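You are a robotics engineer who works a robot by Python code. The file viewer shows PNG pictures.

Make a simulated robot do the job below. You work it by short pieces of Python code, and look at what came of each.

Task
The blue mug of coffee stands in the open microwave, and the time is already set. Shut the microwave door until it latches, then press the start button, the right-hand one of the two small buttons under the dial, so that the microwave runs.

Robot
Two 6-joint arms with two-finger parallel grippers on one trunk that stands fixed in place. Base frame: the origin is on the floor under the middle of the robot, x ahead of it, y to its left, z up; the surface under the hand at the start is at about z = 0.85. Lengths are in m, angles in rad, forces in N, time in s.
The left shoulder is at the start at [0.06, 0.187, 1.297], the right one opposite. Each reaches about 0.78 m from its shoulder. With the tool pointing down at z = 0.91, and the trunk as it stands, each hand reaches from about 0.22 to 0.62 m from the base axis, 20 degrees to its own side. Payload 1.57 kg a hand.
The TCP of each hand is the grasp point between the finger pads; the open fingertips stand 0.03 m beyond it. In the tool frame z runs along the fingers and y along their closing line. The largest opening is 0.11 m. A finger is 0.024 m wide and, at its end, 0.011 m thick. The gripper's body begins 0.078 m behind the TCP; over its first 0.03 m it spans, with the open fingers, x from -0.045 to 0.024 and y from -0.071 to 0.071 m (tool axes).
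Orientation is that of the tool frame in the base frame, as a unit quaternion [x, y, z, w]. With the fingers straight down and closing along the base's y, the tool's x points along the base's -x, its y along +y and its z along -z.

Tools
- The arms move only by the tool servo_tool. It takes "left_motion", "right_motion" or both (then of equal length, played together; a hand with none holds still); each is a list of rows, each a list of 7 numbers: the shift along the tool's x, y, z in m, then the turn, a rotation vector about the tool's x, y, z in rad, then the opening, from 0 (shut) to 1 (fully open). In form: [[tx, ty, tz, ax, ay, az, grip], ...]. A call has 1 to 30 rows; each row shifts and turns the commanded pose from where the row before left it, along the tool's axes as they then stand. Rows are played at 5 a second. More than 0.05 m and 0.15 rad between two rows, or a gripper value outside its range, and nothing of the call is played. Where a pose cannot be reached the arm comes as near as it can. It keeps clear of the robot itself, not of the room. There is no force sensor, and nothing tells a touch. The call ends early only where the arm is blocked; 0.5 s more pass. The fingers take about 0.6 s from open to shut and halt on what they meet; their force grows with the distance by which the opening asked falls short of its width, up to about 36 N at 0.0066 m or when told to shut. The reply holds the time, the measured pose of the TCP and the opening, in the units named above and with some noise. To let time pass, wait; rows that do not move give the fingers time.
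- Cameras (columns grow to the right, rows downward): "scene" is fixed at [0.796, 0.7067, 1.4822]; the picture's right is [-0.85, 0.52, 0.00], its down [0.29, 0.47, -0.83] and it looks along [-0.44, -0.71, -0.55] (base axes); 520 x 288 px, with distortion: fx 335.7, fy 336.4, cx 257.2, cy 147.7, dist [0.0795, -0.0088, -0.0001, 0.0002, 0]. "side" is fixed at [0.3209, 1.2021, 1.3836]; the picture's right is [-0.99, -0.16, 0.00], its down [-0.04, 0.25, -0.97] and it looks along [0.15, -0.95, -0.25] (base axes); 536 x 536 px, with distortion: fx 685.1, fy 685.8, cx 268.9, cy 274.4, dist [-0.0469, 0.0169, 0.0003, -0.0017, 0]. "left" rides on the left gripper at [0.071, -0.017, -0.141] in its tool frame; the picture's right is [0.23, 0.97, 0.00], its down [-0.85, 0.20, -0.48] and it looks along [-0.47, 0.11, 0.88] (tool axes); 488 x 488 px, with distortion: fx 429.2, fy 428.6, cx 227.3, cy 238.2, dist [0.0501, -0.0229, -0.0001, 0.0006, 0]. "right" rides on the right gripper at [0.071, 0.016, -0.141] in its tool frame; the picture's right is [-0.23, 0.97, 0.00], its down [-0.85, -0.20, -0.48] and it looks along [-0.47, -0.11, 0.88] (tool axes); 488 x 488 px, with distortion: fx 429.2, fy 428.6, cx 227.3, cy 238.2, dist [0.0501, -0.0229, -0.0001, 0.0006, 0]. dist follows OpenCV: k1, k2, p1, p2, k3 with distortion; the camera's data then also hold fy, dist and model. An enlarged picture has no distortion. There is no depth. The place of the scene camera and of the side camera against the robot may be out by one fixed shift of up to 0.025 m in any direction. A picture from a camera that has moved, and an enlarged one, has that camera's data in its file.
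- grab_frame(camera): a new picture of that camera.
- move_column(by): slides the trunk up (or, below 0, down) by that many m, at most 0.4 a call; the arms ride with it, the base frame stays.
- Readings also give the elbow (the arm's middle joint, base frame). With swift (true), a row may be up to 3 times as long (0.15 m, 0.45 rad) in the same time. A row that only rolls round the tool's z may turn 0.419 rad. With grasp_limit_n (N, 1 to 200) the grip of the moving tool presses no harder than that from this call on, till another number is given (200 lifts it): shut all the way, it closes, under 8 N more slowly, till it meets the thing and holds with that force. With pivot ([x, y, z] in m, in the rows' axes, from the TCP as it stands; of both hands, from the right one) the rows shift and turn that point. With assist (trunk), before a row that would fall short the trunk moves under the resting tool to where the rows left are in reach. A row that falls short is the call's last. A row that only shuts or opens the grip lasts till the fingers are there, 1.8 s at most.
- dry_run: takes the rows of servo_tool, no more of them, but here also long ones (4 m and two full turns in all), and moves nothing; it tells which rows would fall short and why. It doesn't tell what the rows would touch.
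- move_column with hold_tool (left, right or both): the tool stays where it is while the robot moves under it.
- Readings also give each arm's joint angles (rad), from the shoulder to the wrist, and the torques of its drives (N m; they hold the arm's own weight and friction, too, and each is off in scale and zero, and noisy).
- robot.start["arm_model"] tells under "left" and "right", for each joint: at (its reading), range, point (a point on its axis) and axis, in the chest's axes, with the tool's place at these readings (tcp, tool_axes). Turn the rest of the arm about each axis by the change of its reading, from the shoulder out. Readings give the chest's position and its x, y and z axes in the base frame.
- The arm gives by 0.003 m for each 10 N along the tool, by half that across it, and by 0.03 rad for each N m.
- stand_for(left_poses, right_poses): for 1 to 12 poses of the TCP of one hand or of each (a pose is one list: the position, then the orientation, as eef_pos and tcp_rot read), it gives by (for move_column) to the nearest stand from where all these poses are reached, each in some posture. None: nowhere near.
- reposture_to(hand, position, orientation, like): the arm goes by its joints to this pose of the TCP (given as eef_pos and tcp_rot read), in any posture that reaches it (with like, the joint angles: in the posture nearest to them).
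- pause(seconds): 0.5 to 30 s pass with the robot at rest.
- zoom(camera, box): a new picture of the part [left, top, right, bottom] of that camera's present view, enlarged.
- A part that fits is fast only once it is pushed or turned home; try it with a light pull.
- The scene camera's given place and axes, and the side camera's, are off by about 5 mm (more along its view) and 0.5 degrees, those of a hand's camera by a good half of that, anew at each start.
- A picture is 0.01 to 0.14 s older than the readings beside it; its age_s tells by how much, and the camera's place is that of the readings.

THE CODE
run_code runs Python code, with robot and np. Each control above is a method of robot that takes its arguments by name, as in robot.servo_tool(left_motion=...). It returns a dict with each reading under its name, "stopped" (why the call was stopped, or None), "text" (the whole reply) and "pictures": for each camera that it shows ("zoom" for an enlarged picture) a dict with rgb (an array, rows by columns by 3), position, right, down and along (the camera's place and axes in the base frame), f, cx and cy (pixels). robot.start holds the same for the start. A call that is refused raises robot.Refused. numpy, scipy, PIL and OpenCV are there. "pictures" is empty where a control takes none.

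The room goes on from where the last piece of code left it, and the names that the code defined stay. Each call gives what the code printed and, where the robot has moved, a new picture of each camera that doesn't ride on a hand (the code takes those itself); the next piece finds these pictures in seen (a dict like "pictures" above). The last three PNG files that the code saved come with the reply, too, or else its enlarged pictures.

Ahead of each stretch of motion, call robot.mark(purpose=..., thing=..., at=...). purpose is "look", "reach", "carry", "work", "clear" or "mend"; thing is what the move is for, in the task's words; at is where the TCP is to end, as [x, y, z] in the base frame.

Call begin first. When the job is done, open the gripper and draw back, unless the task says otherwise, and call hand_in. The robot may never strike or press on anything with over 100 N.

Request:
begin()

```text
The code runs in /workdir/runs/start0.
time_s: 0.0
left_eef_pos: [0.4756, 0.302, 1.166]
left_tcp_rot: [0.001, 1.0, 0.001, 0.0]
left_opening: 0.1098
left_joint angles: [0.269, 0.632, 0.0, 1.47, 0.0, 1.04, -0.269]
left_joint torques: [-1.89, -12.96, -0.7, -3.75, -0.17, -0.02, 0.1]
left_elbow: [0.2489, 0.2397, 1.509]
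right_eef_pos: [0.4257, -0.1548, 1.2412]
right_tcp_rot: [0.0, 1.0, 0.0, -0.001]
right_opening: 0.1101
right_joint angles: [-0.087, 0.321, 0.0, 1.667, 0.0, 1.154, 0.087]
right_joint torques: [0.09, -7.91, 0.61, -4.45, 0.13, 0.26, -0.03]
right_elbow: [0.18, -0.1749, 1.5607]
trunk travel left (down, up): [-0.825, 0.165]
chest position: [0.0015, 0.0005, 1.2971]
chest axes: [[1.0, 0.0002, -0.0015], [-0.0002, 1.0, -0.0004], [0.0015, 0.0004, 1.0]]
at 0 s; pictures: scene, side
```

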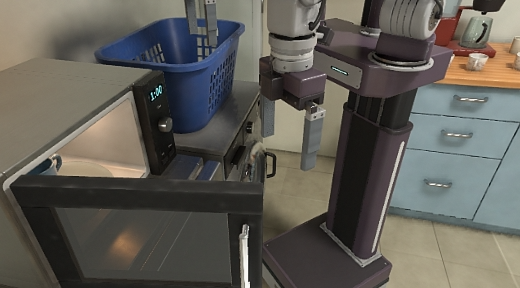

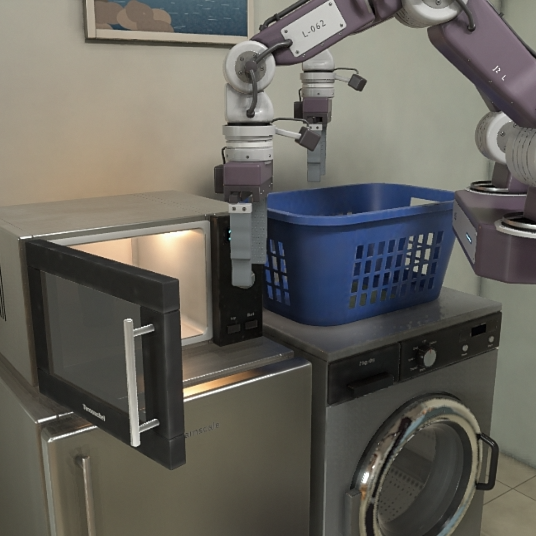

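```python
from PIL import Image
import cv2, json
print(robot.start.keys())
print(robot.start['arm_model'])
def save(p,name,scale=1):
    im=Image.fromarray(p['rgb'])
    if scale!=1: im=im.resize((int(im.width*scale),int(im.height*scale)),Image.LANCZOS)
    im.save(name)
P={}
for c in ['scene','side','left','right']:
    r=robot.grab_frame(camera=c)
    P[c]=r['pictures'][c]
    print(c,{k:v for k,v in P[c].items() if k!='rgb'})
save(P['scene'],'scene.png',2.5); save(P['left'],'left.png',2); save(P['right'],'right.png',2)
```

```text
dict_keys(['stopped', 'text', 'time_s', 'left_eef_pos', 'left_tcp_rot', 'left_opening', 'left_joint angles', 'left_joint torques', 'left_elbow', 'right_eef_pos', 'right_tcp_rot', 'right_opening', 'right_joint angles', 'right_joint torques', 'right_elbow', 'trunk travel left (down, up)', 'chest position', 'chest axes', 'pictures', 'arm_model'])
{'left': {'at': [0.2693, 0.63181, 0.0, 1.46939, 0.00017, 1.04004, -0.26913], 'range': [[-2.25147, 2.25147], [-0.31416, 2.70526], [0.0, 0.0], [0.03491, 2.56563], [-2.86234, 2.86234], [-0.95993, 2.00713], [-3.00197, 3.00197]], 'point': [[0.0582, 0.1869, -0.0995], [0.0581, 0.1868, 0.0005], [0.1068, 0.2003, 0.0697], [0.2464, 0.2388, 0.2116], [0.3296, 0.2618, 0.1999], [0.4718, 0.301, 0.1137], [0.4719, 0.301, 0.0437]], 'axis': [[-0.0015, -0.0004, 1.0], [-0.266, 0.964, 0.0], [0.0, 0.0, 0.0], [-0.266, 0.964, 0.0], [-0.8323, -0.2297, 0.5045], [-0.2661, 0.9639, -0.0001], [-0.0019, -0.0004, 1.0]], 'slides': [False, False, False, False, False, False, False], 'tcp': [0.4723, 0.3011, -0.1293], 'tool_axes': [[-1.0, -0.0001, -0.0019], [-0.0001, 1.0, 0.0004], [0.0019, 0.0004, -1.0]]}, 'right': {'at': [-0.08762, 0.32132, 0.0, 1.66644, -0.00017, 1.15331, 0.08727], 'range': [[-2.25147, 2.25147], [-0.31416, 2.70526], [0.0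, 0.0], [0.03491, 2.56563], [-2.86234, 2.86234], [-0.95993, 2.00713], [-3.00197, 3.00197]], 'point': [[0.0582, -0.1879, -0.0997], [0.0581, -0.1879, 0.0003], [0.0849, -0.1856, 0.0817], [0.1792, -0.1773, 0.261], [0.2659, -0.1697, 0.2591], [0.4216, -0.156, 0.1902], [0.4218, -0.156, 0.1202]], 'axis': [[0.0015, 0.0004, -1.0], [-0.0875, 0.9962, 0.0003], [0.0, 0.0, 0.0], [-0.0875, 0.9962, 0.0003], [0.9114, 0.0801, -0.4036], [-0.0875, 0.9962, 0.0002], [0.002, 0.0004, -1.0]], 'slides': [False, False, False, False, False, False, False], 'tcp': [0.4221, -0.1559, -0.0528], 'tool_axes': [[-1.0, -0.0003, -0.002], [-0.0003, 1.0, 0.0004], [0.002, 0.0004, -1.0]]}}
scene {'position': array([0.796 , 0.7067, 1.4822]), 'right': array([-0.8516,  0.5242,  0.    ]), 'down': array([ 0.2896,  0.4705, -0.8335]), 'along': array([-0.437 , -0.7098, -0.5525]), 'f': 335.7, 'cx': 257.2, 'cy': 147.7, 'fy': 336.4, 'dist': array([ 0.0795, -0.0088, -0.0001,  0.0002,  0.    ]), 'model': 'radial', 'age_s': 0.081}
side {'position': array([0.3209, 1.2021, 1.3836]), 'right': array([-0.9873, -0.1589,  0.    ]), 'down': array([-0.0405,  0.2517, -0.967 ]), 'along': array([ 0.1537, -0.9547, -0.2549]), 'f': 685.1, 'cx': 268.9, 'cy': 274.4, 'fy': 685.8, 'dist': array([-0.0469,  0.0169,  0.0003, -0.0017,  0.    ]), 'model': 'radial', 'age_s': 0.06}
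left {'position': array([0.4057, 0.2851, 1.3059]), 'right': array([-2.267e-01,  9.740e-01, -3.000e-04]), 'down': array([0.8563, 0.1996, 0.4763]), 'along': array([ 0.464 ,  0.1077, -0.8793]), 'f': 429.2, 'cx': 227.3, 'cy': 238.2, 'fy': 428.6, 'dist': array([ 0.0501, -0.0229, -0.0001,  0.0006,  0.    ]), 'model': 'radial', 'age_s': 0.03}
right {'position': array([ 0.3553, -0.1385,  1.3818]), 'right': array([ 2.262e-01,  9.741e-01, -9.000e-04]), 'down': array([ 0.8555, -0.1982,  0.4784]), 'along': array([ 0.4658, -0.1091, -0.8782]), 'f': 429.2, 'cx': 227.3, 'cy': 238.2, 'fy': 428.6, 'dist': array([ 0.0501, -0.0229, -0.0001,  0.0006,  0.    ]), 'model': 'radial', 'age_s': 0.033}
at 0 s; pictures: scene.png, left.png, right.png
```

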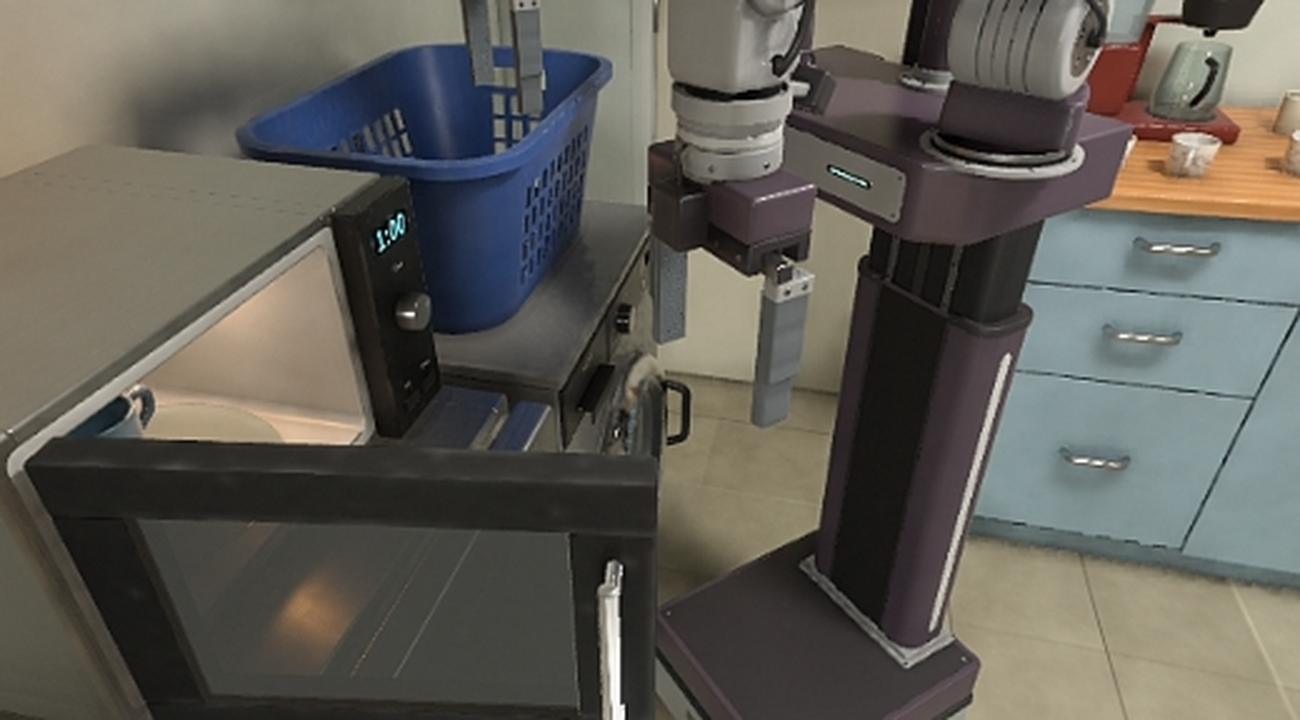

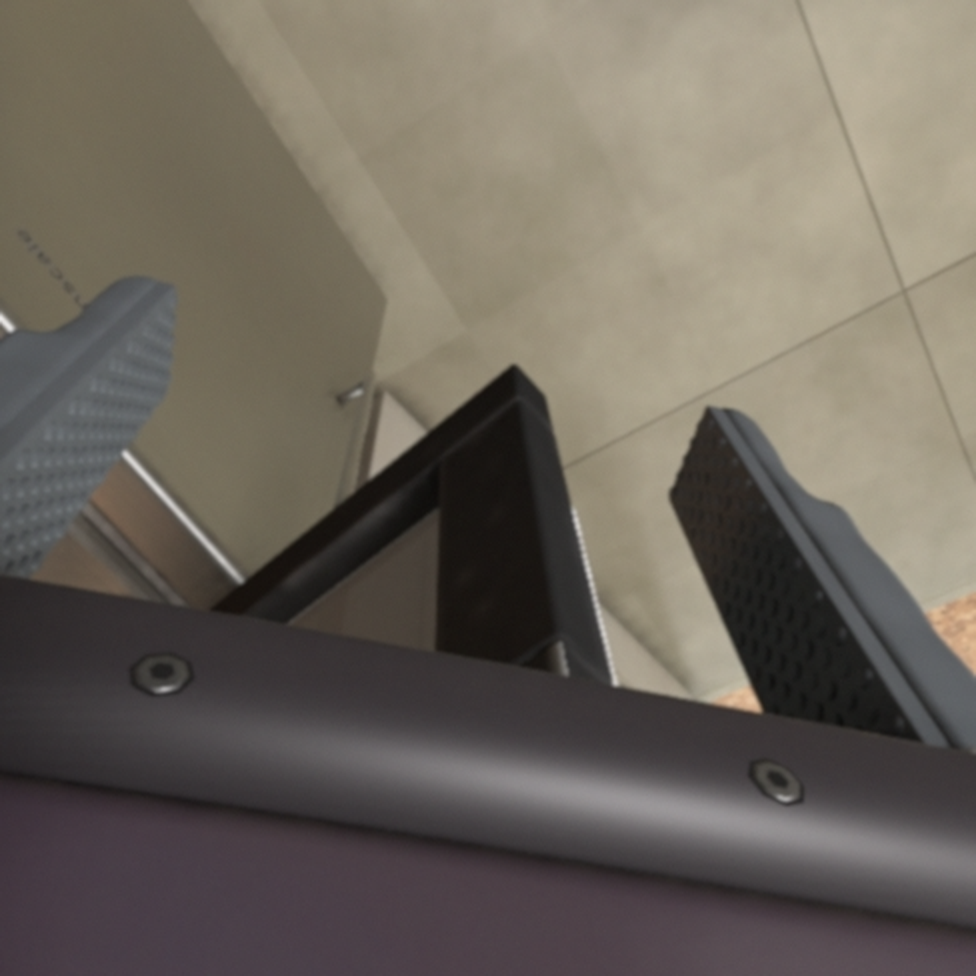

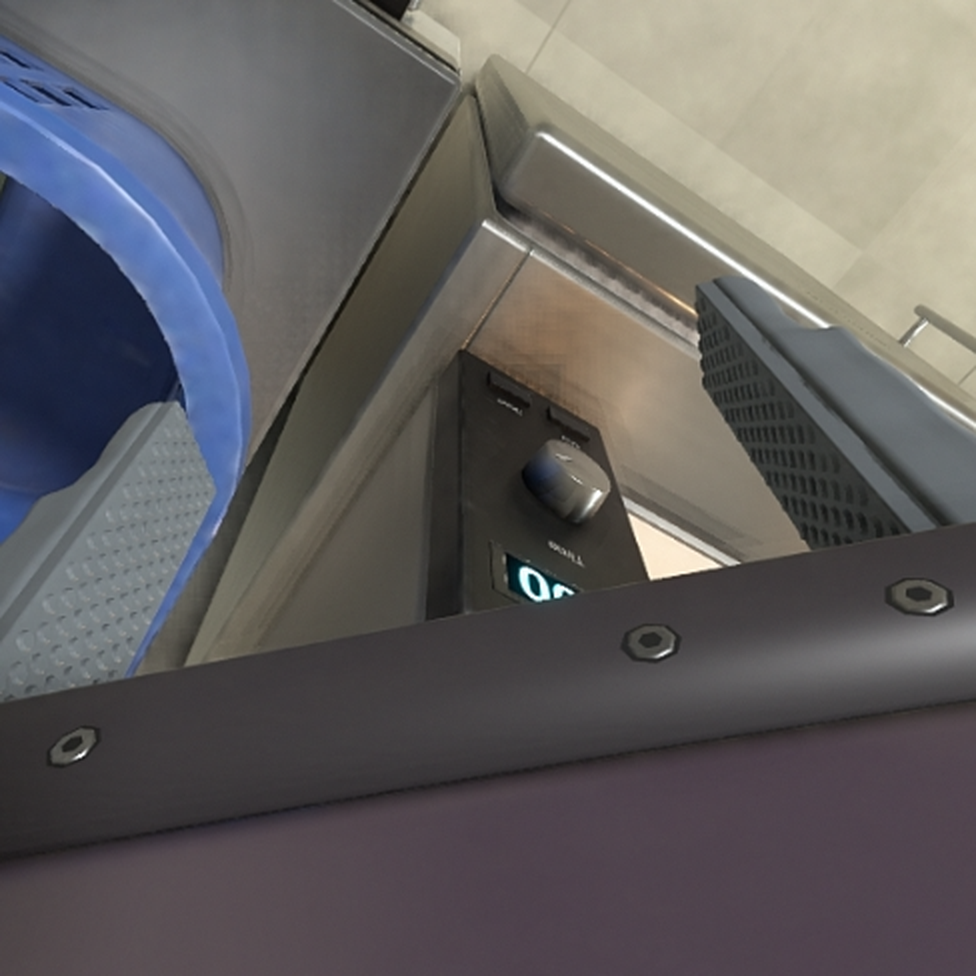

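```python
Z={}
def zoom(cam,box,name):
    r=robot.zoom(camera=cam,box=box)
    p=r['pictures']['zoom']; Z[name]=p
    print(name,p['rgb'].shape,{k:v for k,v in p.items() if k!='rgb'})
    save(p,name+'.png')
    return p
zoom('side',[170,200,310,360],'z_side_panel')
zoom('scene',[110,55,210,190],'z_scene_panel')
zoom('side',[0,190,280,480],'z_side_door')
```

```text
z_side_panel (536, 536, 3) {'position': array([0.3209, 1.2021, 1.3836]), 'right': array([-0.9873, -0.1589,  0.    ]), 'down': array([-0.0405,  0.2517, -0.967 ]), 'along': array([ 0.1537, -0.9547, -0.2549]), 'f': 2295.1, 'cx': 364.8, 'cy': 249.1, 'age_s': 0.06}
z_scene_panel (289, 520, 3) {'position': array([0.796 , 0.7067, 1.4822]), 'right': array([-0.8516,  0.5242,  0.    ]), 'down': array([ 0.2896,  0.4705, -0.8335]), 'along': array([-0.437 , -0.7098, -0.5525]), 'f': 724.1, 'cx': 466.9, 'cy': 198.0, 'age_s': 0.081}
z_side_door (536, 536, 3) {'position': array([0.3209, 1.2021, 1.3836]), 'right': array([-0.9873, -0.1589,  0.    ]), 'down': array([-0.0405,  0.2517, -0.967 ]), 'along': array([ 0.1537, -0.9547, -0.2549]), 'f': 1257.2, 'cx': 506.3, 'cy': 155.7, 'age_s': 0.06}
at 0 s; pictures: z_side_panel.png, z_scene_panel.png, z_side_door.png
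```

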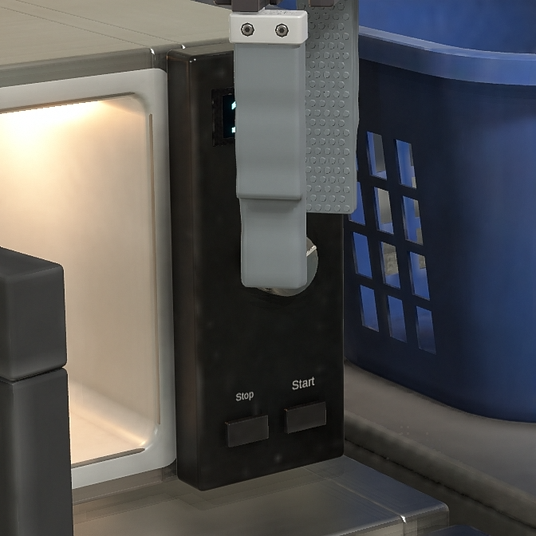

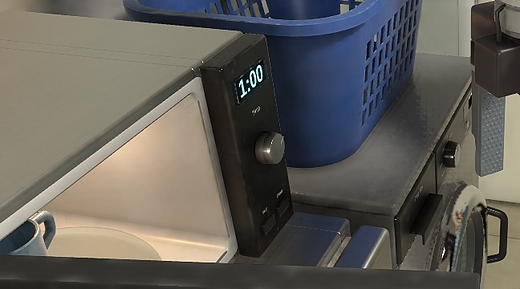

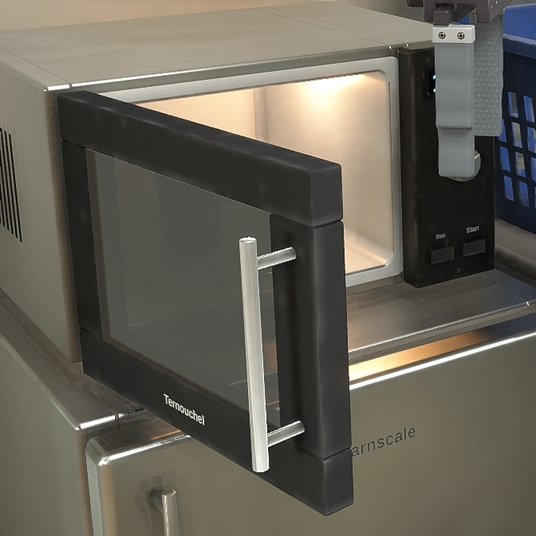

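```python
zoom('scene',[130,130,220,180],'z_scene_btn')
zoom('scene',[180,160,310,288],'z_scene_edge')
zoom('scene',[0,150,110,230],'z_scene_hinge')
for n in ['z_scene_btn','z_scene_edge','z_scene_hinge']: save(Z[n],n+'.png',2)
```

```text
z_scene_btn (289, 520, 3) {'position': array([0.796 , 0.7067, 1.4822]), 'right': array([-0.8516,  0.5242,  0.    ]), 'down': array([ 0.2896,  0.4705, -0.8335]), 'along': array([-0.437 , -0.7098, -0.5525]), 'f': 1949.0, 'cx': 733.0, 'cy': 102.1, 'age_s': 0.081}
z_scene_edge (289, 520, 3) {'position': array([0.796 , 0.7067, 1.4822]), 'right': array([-0.8516,  0.5242,  0.    ]), 'down': array([ 0.2896,  0.4705, -0.8335]), 'along': array([-0.437 , -0.7098, -0.5525]), 'f': 769.8, 'cx': 287.7, 'cy': -28.2, 'age_s': 0.081}
z_scene_hinge (289, 520, 3) {'position': array([0.796 , 0.7067, 1.4822]), 'right': array([-0.8516,  0.5242,  0.    ]), 'down': array([ 0.2896,  0.4705, -0.8335]), 'along': array([-0.437 , -0.7098, -0.5525]), 'f': 1235.6, 'cx': 967.8, 'cy': -8.2, 'age_s': 0.081}
at 0 s; pictures: z_scene_btn.png, z_scene_edge.png, z_scene_hinge.png
```

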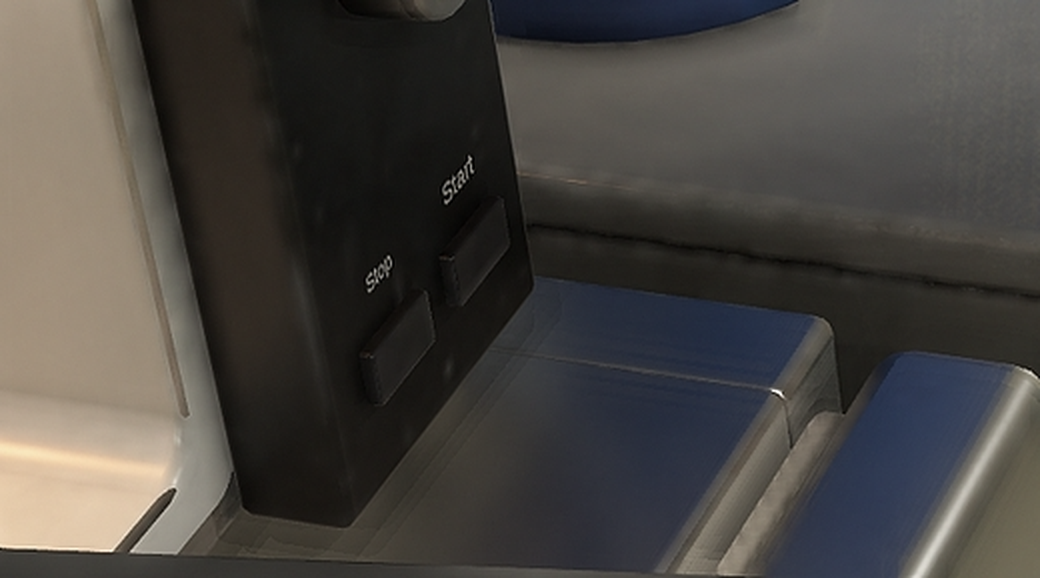

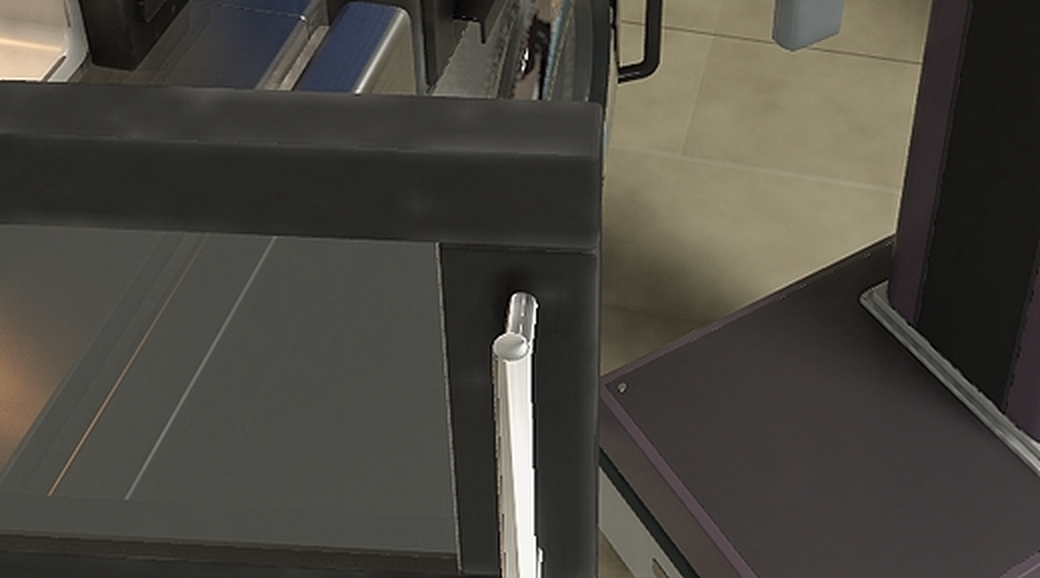

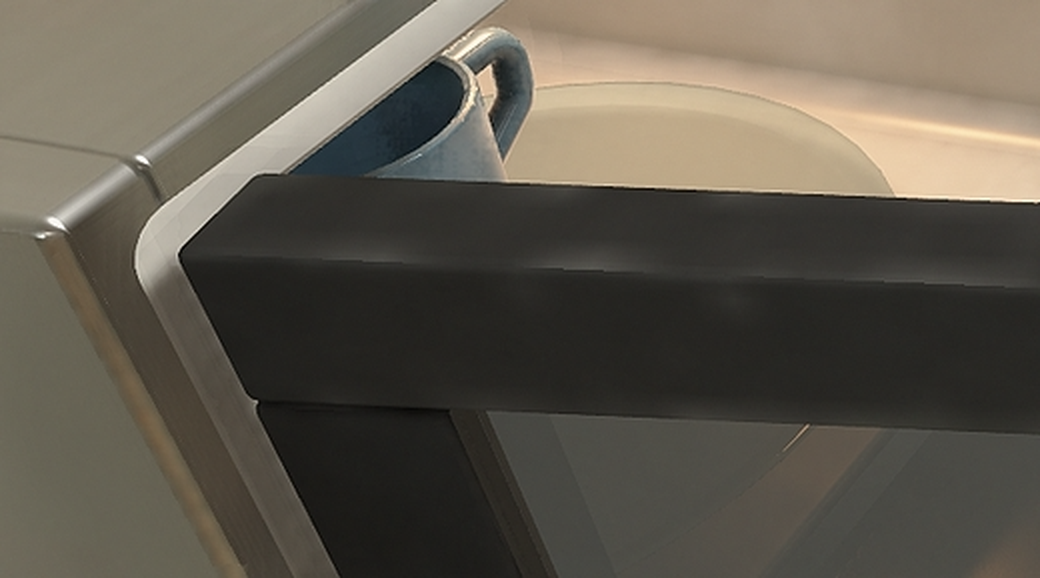

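```python
zoom('right',[210,150,340,280],'z_right_btn')
zoom('side',[200,280,290,370],'z_side_btn')
zoom('left',[180,160,360,340],'z_left_door')
for n in ['z_right_btn','z_side_btn','z_left_door']: save(Z[n],n+'.png',2)
```

```text
z_right_btn (488, 488, 3) {'position': array([ 0.3553, -0.1385,  1.3818]), 'right': array([ 2.262e-01,  9.741e-01, -9.000e-04]), 'down': array([ 0.8555, -0.1982,  0.4784]), 'along': array([ 0.4658, -0.1091, -0.8782]), 'f': 1611.7, 'cx': 65.6, 'cy': 330.9, 'age_s': 0.033}
z_side_btn (536, 536, 3) {'position': array([0.3209, 1.2021, 1.3836]), 'right': array([-0.9873, -0.1589,  0.    ]), 'down': array([-0.0405,  0.2517, -0.967 ]), 'along': array([ 0.1537, -0.9547, -0.2549]), 'f': 4079.3, 'cx': 410.2, 'cy': -33.3, 'age_s': 0.06}
z_left_door (488, 488, 3) {'position': array([0.4057, 0.2851, 1.3059]), 'right': array([-2.267e-01,  9.740e-01, -3.000e-04]), 'down': array([0.8563, 0.1996, 0.4763]), 'along': array([ 0.464 ,  0.1077, -0.8793]), 'f': 1164.9, 'cx': 128.9, 'cy': 212.0, 'age_s': 0.03}
at 0 s; pictures: z_right_btn.png, z_side_btn.png, z_left_door.png
```

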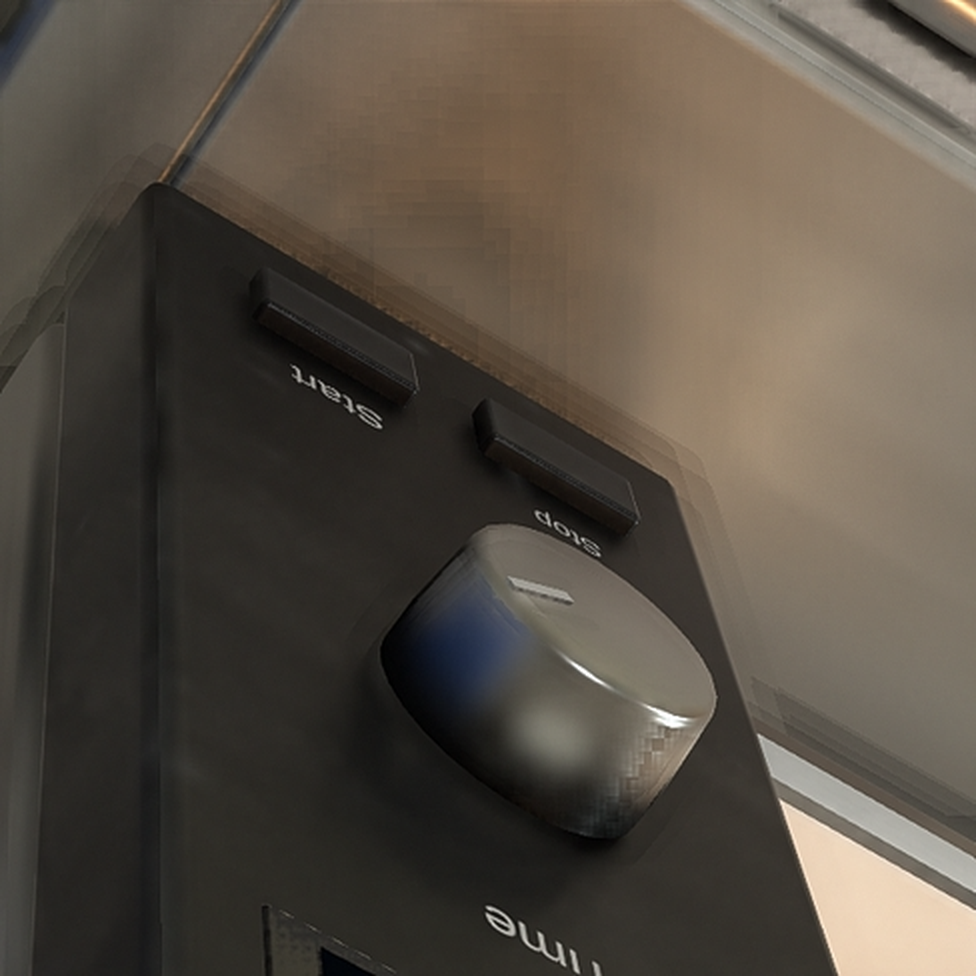

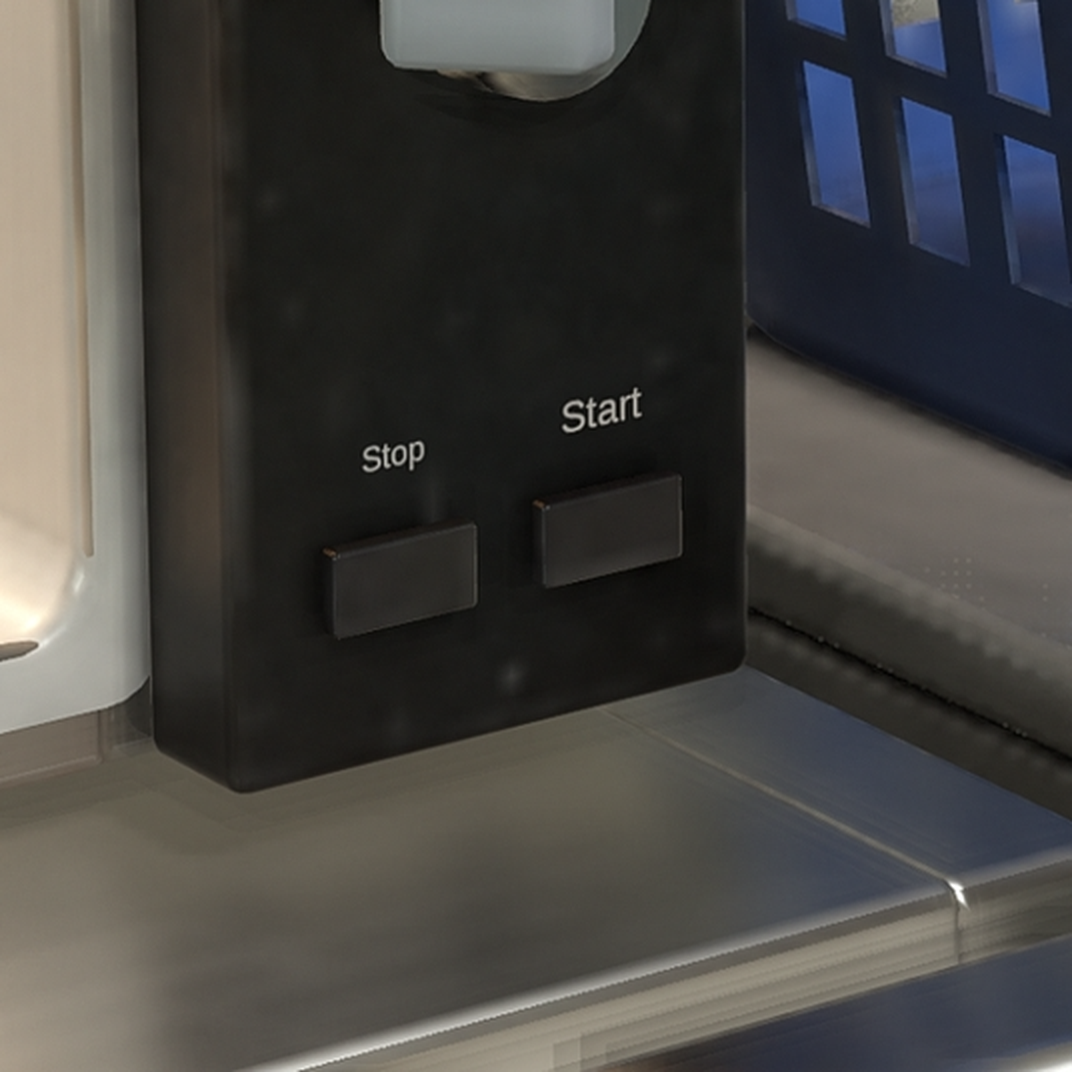

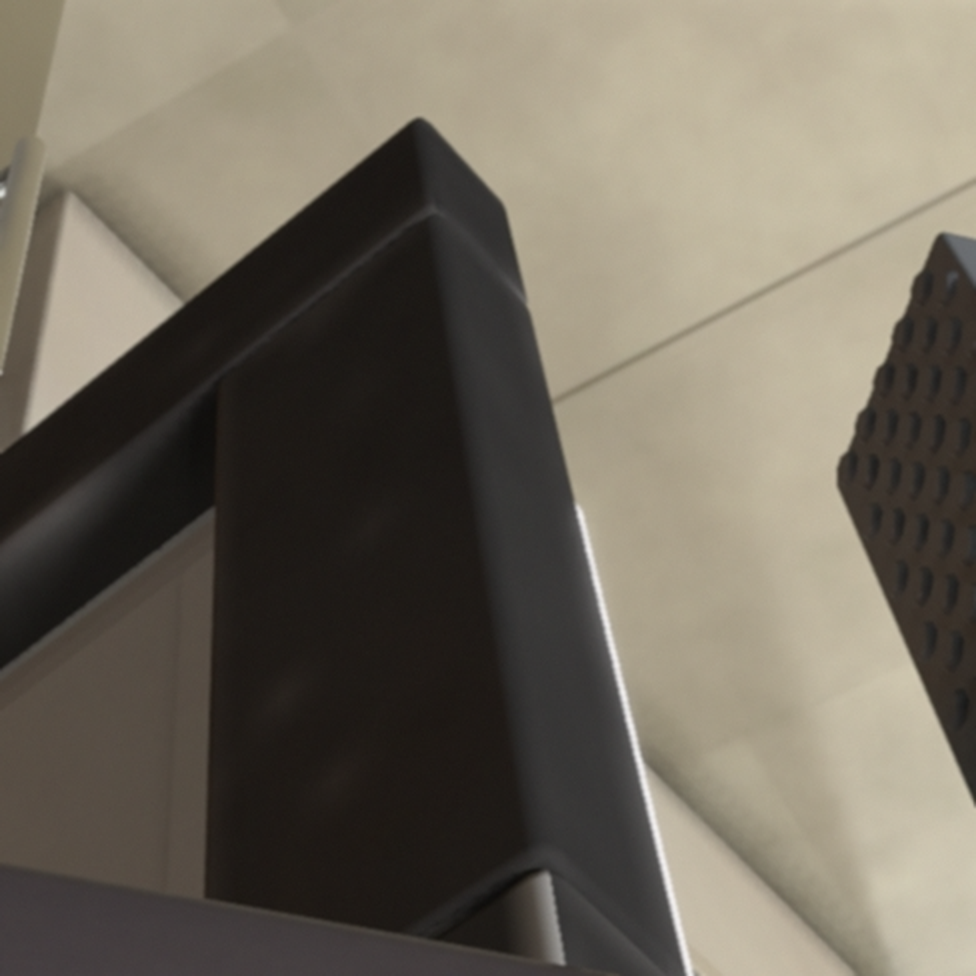

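```python
from scipy.spatial.transform import Rotation as Rot
from scipy.optimize import least_squares
np.set_printoptions(precision=4,suppress=True)
def ray(p,u,v,s=1):
    u=(u+0.5)/s-0.5; v=(v+0.5)/s-0.5
    if 'dist' in p and p['dist'] is not None:
        K=np.array([[p['f'],0,p['cx']],[0,p['fy'],p['cy']],[0,0,1]])
        x,y=cv2.undistortPoints(np.array([[[u,v]]],float),K,np.array(p['dist']))[0,0]
    else:
        x=(u-p['cx'])/p['f']; y=(v-p['cy'])/p['f']
    d=x*np.array(p['right'])+y*np.array(p['down'])+np.array(p['along'])
    return np.array(p['position'],float),d/np.linalg.norm(d)
def proj(p,X,s=1):
    d=np.array(X)-p['position']; c=np.array([d@p['right'],d@p['down'],d@p['along']])
    if 'dist' in p:
        K=np.array([[p['f'],0,p['cx']],[0,p['fy'],p['cy']],[0,0,1]])
        uv=cv2.projectPoints(c[None],np.zeros(3),np.zeros(3),K,np.array(p['dist']))[0][0,0]
    else: uv=np.array([p['f']*c[0]/c[2]+p['cx'],p['f']*c[1]/c[2]+p['cy']])
    return (uv+0.5)*s-0.5
def tri(rays):
    A=np.zeros((3,3));b=np.zeros(3)
    for o,d in rays:
        M=np.eye(3)-np.outer(d,d);A+=M;b+=M@o
    X=np.linalg.solve(A,b)
    return X,[np.linalg.norm((np.eye(3)-np.outer(d,d))@(X-o)) for o,d in rays]
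sb,cb,rb,sd,ce,ch,ld='z_side_btn','z_scene_btn','z_right_btn','z_side_door','z_scene_edge','z_scene_hinge','z_left_door'
SC={sb:2,cb:2,rb:2,sd:1,ce:2,ch:2,ld:2}
obs={
'startTL':{sb:(546,506),cb:(455,258),rb:(416,391)},
'startTR':{sb:(682,475),cb:(502,198),rb:(268,305)},
'startBR':{sb:(683,555),cb:(511,243),rb:(265,268)},
'startBL':{sb:(549,587),cb:(461,307),rb:(413,352)},
'stopTL':{sb:(337,553),cb:(373,356),rb:(638,520)},
'stopTR':{sb:(476,523),cb:(427,290),rb:(495,437)},
'stopBR':{sb:(477,604),cb:(435,340),rb:(489,398)},
'stopBL':{sb:(339,638),cb:(383,405),rb:(632,482)},
'panBL':{sb:(238,793),cb:(350,526),rb:(672,483)},
'panBR':{sb:(745,668),cb:(534,287),rb:(160,183)},
'doorTopOut':{sd:(311,172),ce:(598,157)},
'doorTopIn':{sd:(341,165),ce:(602,104)},
'seamOut':{sd:(313,227),ce:(597,252)},
'hingeOut':{sd:(58,94),ch:(181,255)},
'hingeIn':{sd:(87,90),ch:(258,176)},
'handleTop':{sd:(248,240),ce:(511,346)},
'doorBotIn':{sd:(353,503),ld:(420,119)},
'doorBotOut':{sd:(326,516),ld:(505,207)},
'seamLoIn':{sd:(351,448),ld:(433,210)},
'seamLoOut':{sd:(323,459),ld:(527,305)},
'seamUpIn':{sd:(342,220),ld:(545,865)},
}
for k,o in obs.items():
    X,e=tri([ray(Z[n],*uv,SC[n]) for n,uv in o.items()])
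    fx=[ray(Z[n],*uv,SC[n]) for n,uv in o.items() if n not in (rb,ld)]
    print(k,X,np.array(e), tri(fx)[0] if len(fx)==2 and len(o)==3 else '')
zoom('side',[205,170,295,300],'z_side_lf')
zoom('scene',[240,80,350,180],'z_scene_lf')
zoom('side',[280,120,350,190],'z_side_rf')
for n in ['z_side_lf','z_scene_lf','z_side_rf']: save(Z[n],n+'.png',2)
```

```text
startTL [ 0.579  -0.1423  0.9125] [0.0094 0.0026 0.0112] [ 0.5845 -0.1289  0.9218]
startTR [ 0.5586 -0.1624  0.913 ] [0.0088 0.0029 0.0109] [ 0.5642 -0.1503  0.9213]
startBR [ 0.5583 -0.1623  0.8983] [0.0088 0.0028 0.0109] [ 0.5639 -0.1503  0.9066]
startBL [ 0.579  -0.1419  0.8975] [0.009  0.0033 0.0114] [ 0.5846 -0.1304  0.906 ]
stopTL [ 0.6105 -0.1114  0.912 ] [0.0093 0.0032 0.0116] [ 0.6157 -0.0996  0.9211]
stopTR [ 0.5898 -0.1316  0.9124] [0.009  0.0029 0.0112] [ 0.5951 -0.1197  0.9212]
stopBR [ 0.5899 -0.1312  0.8973] [0.009  0.0032 0.0113] [ 0.5953 -0.1196  0.9061]
stopBL [ 0.6105 -0.1106  0.8971] [0.0088 0.0032 0.0113] [ 0.6156 -0.0999  0.9057]
panBL [ 0.6263 -0.102   0.8705] [0.0094 0.003  0.0119] [ 0.6314 -0.0901  0.8802]
panBR [ 0.5497 -0.1776  0.872 ] [0.0086 0.003  0.0109] [ 0.5555 -0.1658  0.8803]
doorTopOut [0.5908 0.3873 1.1481] [0.0005 0.0005] 
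doorTopIn [0.5754 0.3654 1.1481] [0.0003 0.0003] 
seamOut [0.5912 0.3883 1.1074] [0.0012 0.0012] 
hingeOut [0.8992 0.1677 1.1468] [0.0016 0.0016] 
hingeIn [0.8845 0.1424 1.1455] [0.0019 0.0019] 
handleTop [0.6338 0.4039 1.1008] [0.0011 0.0011] 
doorBotIn [0.57   0.3552 0.8704] [0.0084 0.0084] 
doorBotOut [0.5849 0.3771 0.8702] [0.0087 0.0087] 
seamLoIn [0.5701 0.3547 0.9169] [0.0086 0.0086] 
seamLoOut [0.5851 0.3768 0.9175] [0.0093 0.0093] 
seamUpIn [0.5722 0.3565 1.0994] [0.008 0.008] 
z_side_lf (536, 536, 3) {'position': array([0.3209, 1.2021, 1.3836]), 'right': array([-0.9873, -0.1589,  0.    ]), 'down': array([-0.0405,  0.2517, -0.967 ]), 'along': array([ 0.1537, -0.9547, -0.2549]), 'f': 2824.8, 'cx': 345.7, 'cy': 430.4, 'age_s': 0.06}
z_scene_lf (289, 520, 3) {'position': array([0.796 , 0.7067, 1.4822]), 'right': array([-0.8516,  0.5242,  0.    ]), 'down': array([ 0.2896,  0.4705, -0.8335]), 'along': array([-0.437 , -0.7098, -0.5525]), 'f': 973.7, 'cx': 151.1, 'cy': 195.3, 'age_s': 0.081}
z_side_rf (536, 536, 3) {'position': array([0.3209, 1.2021, 1.3836]), 'right': array([-0.9873, -0.1589,  0.    ]), 'down': array([-0.0405,  0.2517, -0.967 ]), 'along': array([ 0.1537, -0.9547, -0.2549]), 'f': 5216.0, 'cx': -84.6, 'cy': 1178.2, 'age_s': 0.06}
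at 0 s; pictures: z_side_lf.png, z_scene_lf.png, z_side_rf.png
```

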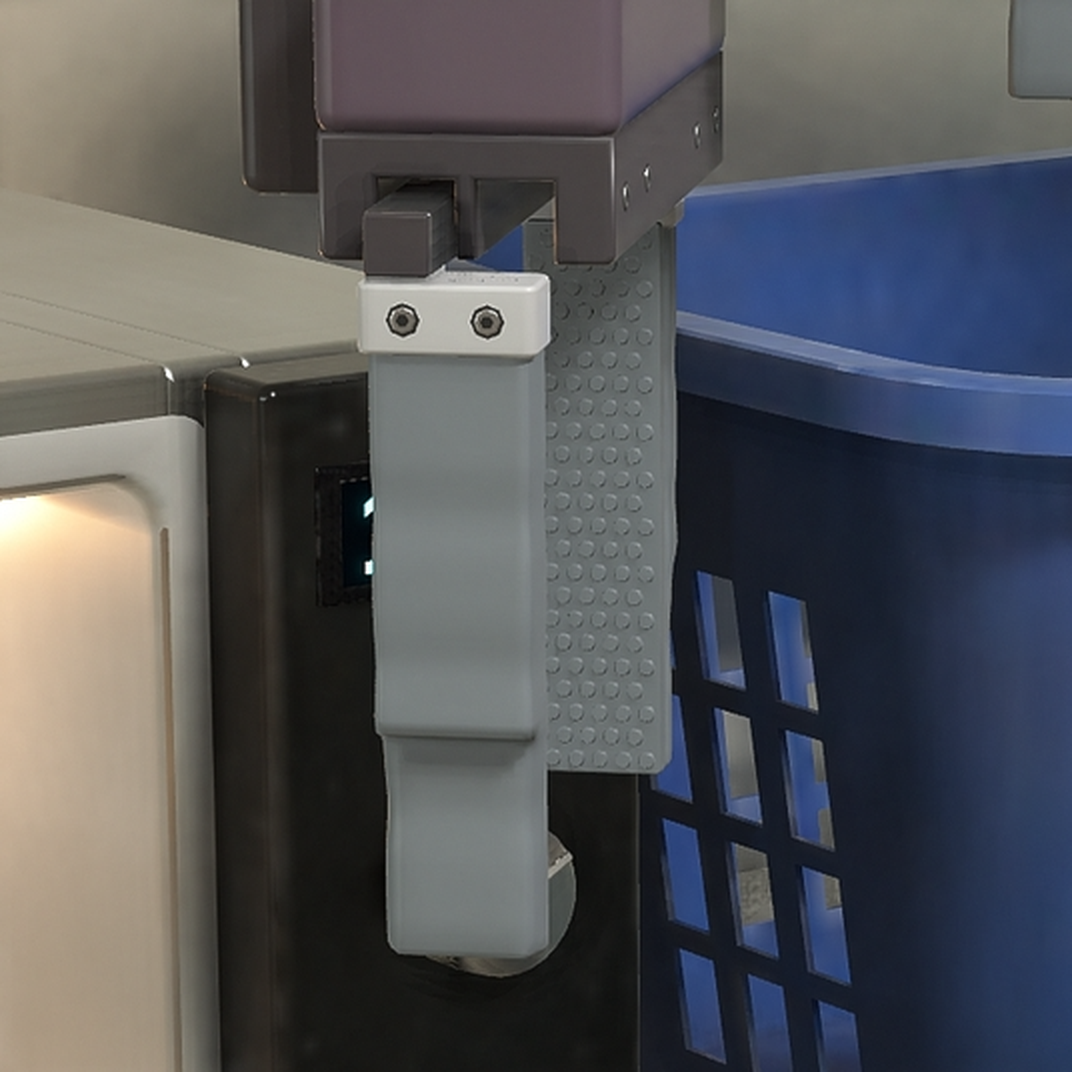

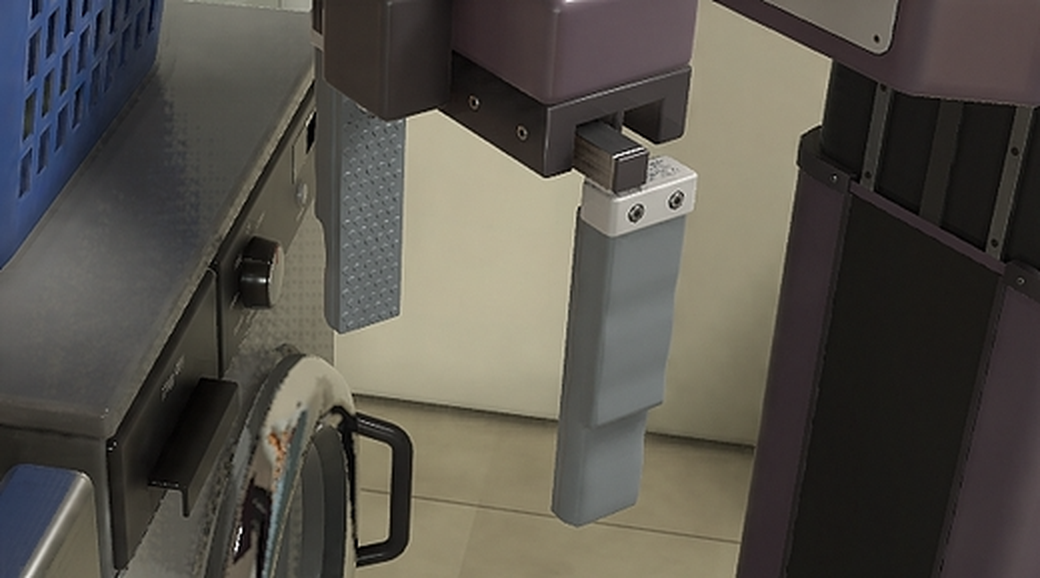

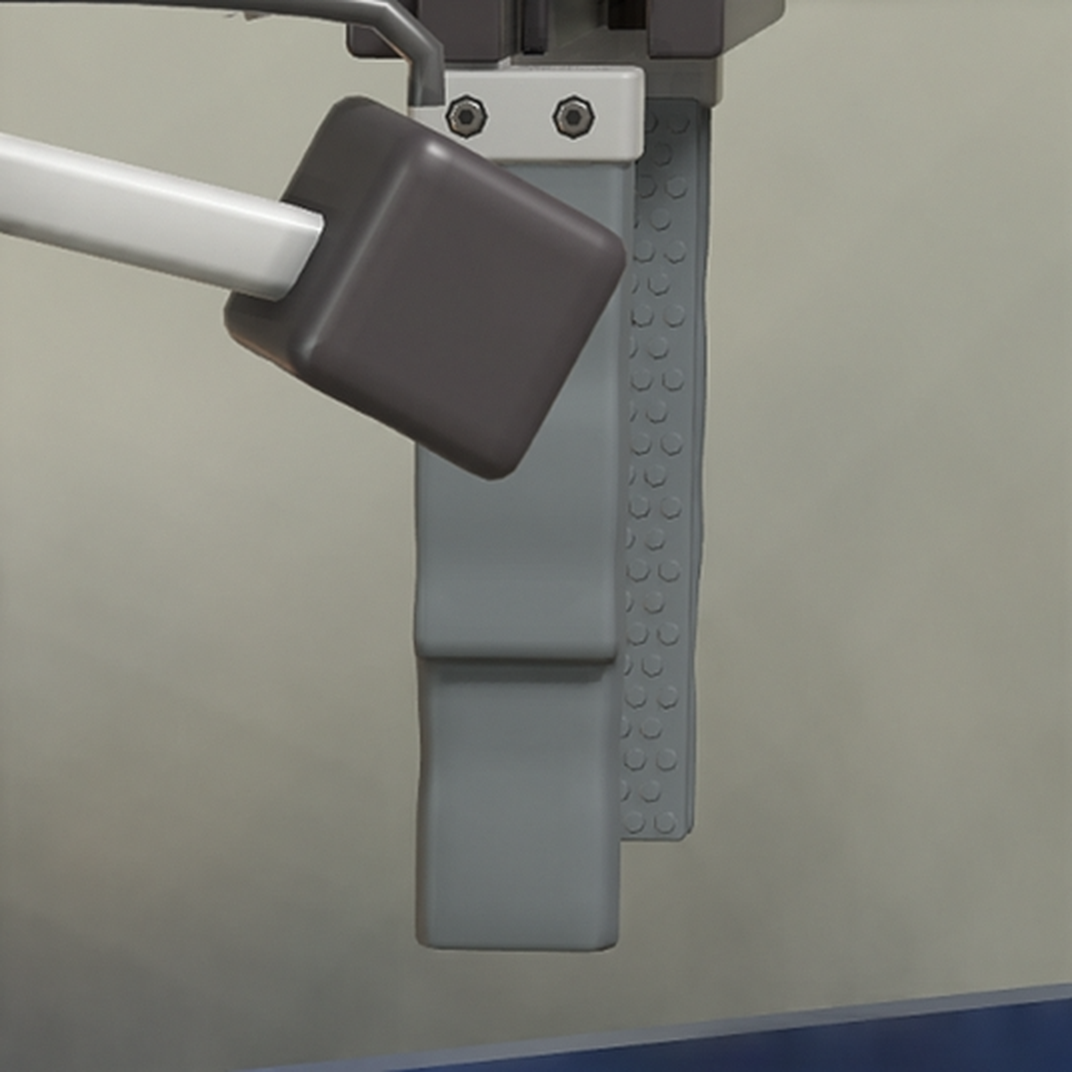

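```python
def pose(r,h):
    return np.array(r[h+'_eef_pos'],float),Rot.from_quat(r[h+'_tcp_rot']).as_matrix()
pL,RL=pose(robot.start,'left'); pR,RR=pose(robot.start,'right')
for n in ['z_side_lf','z_scene_lf','z_side_rf']: SC[n]=2
camof=lambda n:n.split('_')[1]
known=[('z_side_lf',(658,773),pL+RL@[0.0115,-0.055,0.03]),
('z_scene_lf',(341,333),pL+RL@[-0.0115,-0.055,0.03]),
('z_scene_lf',(399,316),pL+RL@[0.0115,-0.055,0.03]),
('z_side_lf',(463,955),pL+RL@[0,0.065,0.03]),
('z_scene_lf',(607,516),pL+RL@[0,0.065,0.03]),
('z_side_rf',(513,949),pR+RR@[0,0.065,0.03]),
('z_side_rf',(686,840),pR+RR@[0.0115,-0.055,0.03])]
obs['scr1']={'z_side_lf':(402,320),'z_scene_lf':(636,213)}
obs['scr2']={'z_side_lf':(487,322),'z_scene_lf':(676,200)}
names=list(obs); cams=['scene','side','left','right']
def adj(p,c,x):
    i=cams.index(c); dp=x[3+6*i:6+6*i]+(x[:3] if i<2 else 0); Rr=Rot.from_rotvec(x[6+6*i:9+6*i]).as_matrix()
    q=dict(p); q['position']=p['position']+dp
    for k in ['right','down','along']: q[k]=Rr@p[k]
    return q
X0=np.array([tri([ray(Z[n],*uv,SC[n]) for n,uv in obs[k].items()])[0] for k in names])
def res(v):
    x=v[:27]; X=v[27:].reshape(-1,3); r=[x[:3]/0.015]
    for i in range(4):
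        s=1 if i<2 else 0.55
        r+= [x[3+6*i:6+6*i]/(0.004*s), x[6+6*i:9+6*i]/(0.006*s)]
    A={n:adj(Z[n],camof(n),x) for n in SC}
    for k,Xk in zip(names,X):
        for n,uv in obs[k].items():
            dist=np.linalg.norm(Xk-A[n]['position'])
            r.append((proj(A[n],Xk,SC[n])-uv)/(Z[n]['f']*SC[n])*dist/0.0008)
    for n,uv,Xk in known:
        dist=np.linalg.norm(Xk-A[n]['position'])
        r.append((proj(A[n],Xk,SC[n])-uv)/(Z[n]['f']*SC[n])*dist/0.001)
    r.append([((X[names.index('scr1')]+X[names.index('scr2')])/2-pL)@RL[:,0]/0.001])
    return np.concatenate(r)
sol=least_squares(res,np.concatenate([np.zeros(27),X0.ravel()]),loss='soft_l1')
cal=sol.x[:27]; W=dict(zip(names,sol.x[27:].reshape(-1,3)))
print(cal[:3]);print(cal[3:].reshape(4,6)); print(np.sqrt(np.mean(res(sol.x)**2)),np.abs(res(sol.x)).max())
for k in names: print(k,W[k])
```

```text
[-0.0155 -0.0071 -0.0076]
[[-0.0037 -0.0038 -0.005  -0.     -0.0037  0.0001]
 [ 0.0022  0.0028  0.0035  0.0055  0.0014 -0.0024]
 [-0.0007  0.     -0.0012 -0.     -0.0001 -0.0001]
 [-0.0008  0.0005  0.0001  0.0007  0.0003 -0.0007]]
0.35400791177718366 1.244008476754281
startTL [ 0.5682 -0.1409  0.9072]
startTR [ 0.5479 -0.161   0.9073]
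startBR [ 0.5476 -0.161   0.8926]
startBL [ 0.5682 -0.1405  0.8922]
stopTL [ 0.5994 -0.11    0.9073]
stopTR [ 0.5789 -0.1301  0.9073]
stopBR [ 0.579  -0.1297  0.8923]
stopBL [ 0.5994 -0.1091  0.8924]
panBL [ 0.6151 -0.1007  0.866 ]
panBR [ 0.5391 -0.1764  0.8661]
doorTopOut [0.5757 0.3806 1.1386]
doorTopIn [0.5603 0.3587 1.1384]
seamOut [0.5761 0.3812 1.0977]
hingeOut [0.8812 0.1637 1.1374]
hingeIn [0.8667 0.1383 1.1359]
handleTop [0.6186 0.397  1.0914]
doorBotIn [0.5616 0.3547 0.8649]
doorBotOut [0.5764 0.3766 0.865 ]
seamLoIn [0.5617 0.3542 0.9117]
seamLoOut [0.5766 0.3762 0.9127]
seamUpIn [0.5625 0.3552 1.096 ]
scr1 [0.4821 0.3739 1.2371]
scr2 [0.4691 0.3739 1.2372]
at 0 s; pictures: none, as the robot has not moved
```

```python
def C(p,c): return adj(p,c,cal)
def onz(p,c,uv,z,s=1):
    o,d=ray(C(p,c),*uv,s); return o+d*(z-o[2])/d[2]
# microwave frame
u=(W['panBR']-W['panBL'])+(W['startTR']-W['stopTL'])+(W['startBR']-W['stopBL']); u[2]=0; u/=np.linalg.norm(u)
n=np.array([u[1],-u[0],0]); print('u',u,'n',n,np.degrees(np.arctan2(u[1],u[0])))
O=W['panBL'].copy(); O[2]=0
mw=lambda X: np.array([(X-O)@u,(X-O)@n,X[2]])
for k in names: print(k,mw(W[k]))
def T2(a,b): return tri([ray(C(Z[a[0]],camof(a[0])),*a[1],a[2]),ray(C(Z[b[0]],camof(b[0])),*b[1],b[2])])
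for nm,a,b in [('bodyTL',(sd,(46,88),1),(ch,(55,224),2)),('bodyTLseam',(sd,(70,84),1),(ch,(141,160),2)),
  ('bodyTRseam',('z_side_lf',(168,373),2),('z_scene_panel',(192,69),1)),('panBLback',(sb,(157,750),2),(cb,(243,510),2)),
  ('fridgeSeam',(sb,(957,890),2),(cb,(777,392),2)),('panTL',('z_side_lf',(266,396),2),('z_scene_panel',(221,70),1))]:
    X,e=T2(a,b); print(nm,X,mw(X),np.array(e))
for uv in [(100,100),(200,250),(245,400),(235,500)]:
    print('basket rim?',[mw(onz(P['right'],'right',uv,z,2)) for z in (1.10,1.14)])
print('dial',mw(tri([ray(C(Z[rb],'right'),592,622,2),ray(C(Z['z_scene_panel'],'scene'),277,148,1)])[0]))
```

```text
u [-0.7081 -0.7061  0.    ] n [-0.7061  0.7081  0.    ] -135.08381461158302
startTL [0.0616 0.0046 0.9072]
startTR [0.0902 0.0046 0.9073]
startBR [0.0903 0.0049 0.8926]
startBL [0.0613 0.0049 0.8922]
stopTL [0.0177 0.0045 0.9073]
stopTR [0.0464 0.0047 0.9073]
stopBR [0.0461 0.0049 0.8923]
stopBL [0.0171 0.0051 0.8924]
panBL [0.    0.    0.866]
panBR [ 0.1072 -0.      0.8661]
doorTopOut [-0.312   0.3686  1.1386]
doorTopIn [-0.2856  0.364   1.1384]
seamOut [-0.3126  0.3687  1.0977]
hingeOut [-0.3752 -0.0007  1.1374]
hingeIn [-0.3469 -0.0085  1.1359]
handleTop [-0.3539  0.3499  1.0914]
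doorBotIn [-0.2837  0.3602  0.8649]
doorBotOut [-0.3096  0.3653  0.865 ]
seamLoIn [-0.2834  0.3598  0.9117]
seamLoOut [-0.3095  0.3649  0.9127]
seamUpIn [-0.2846  0.3599  1.096 ]
scr1 [-0.2409  0.43    1.2371]
scr2 [-0.2317  0.4391  1.2372]
bodyTL [0.9041 0.141  1.1383] [-0.3753 -0.0329  1.1383] [0.0014 0.0014]
bodyTLseam [0.8878 0.1268 1.1396] [-0.3538 -0.0315  1.1396] [0.0013 0.0013]
bodyTRseam [ 0.6434 -0.1151  1.1384] [-0.0099 -0.0302  1.1384] [0.0007 0.0007]
panBLback [ 0.6355 -0.1236  0.8643] [ 0.0018 -0.0307  0.8643] [0.0004 0.0004]
fridgeSeam [ 0.4928 -0.1237  0.8463] [0.1029 0.07   0.8463] [0.0002 0.0002]
panTL [ 0.6155 -0.0994  1.1365] [-0.0012  0.0006  1.1365] [0.0008 0.0008]
basket rim? [array([0.2875, 0.0799, 1.1   ]), array([0.2766, 0.0909, 1.14  ])]
basket rim? [array([0.2445, 0.0547, 1.1   ]), array([0.2398, 0.0693, 1.14  ])]
basket rim? [array([0.2096, 0.0142, 1.1   ]), array([0.2098, 0.0345, 1.14  ])]
basket rim? [array([ 0.1951, -0.0253,  1.1   ]), array([0.1973, 0.0007, 1.14  ])]
dial [0.055  0.0217 1.0076]
at 0 s; pictures: none, as the robot has not moved
```

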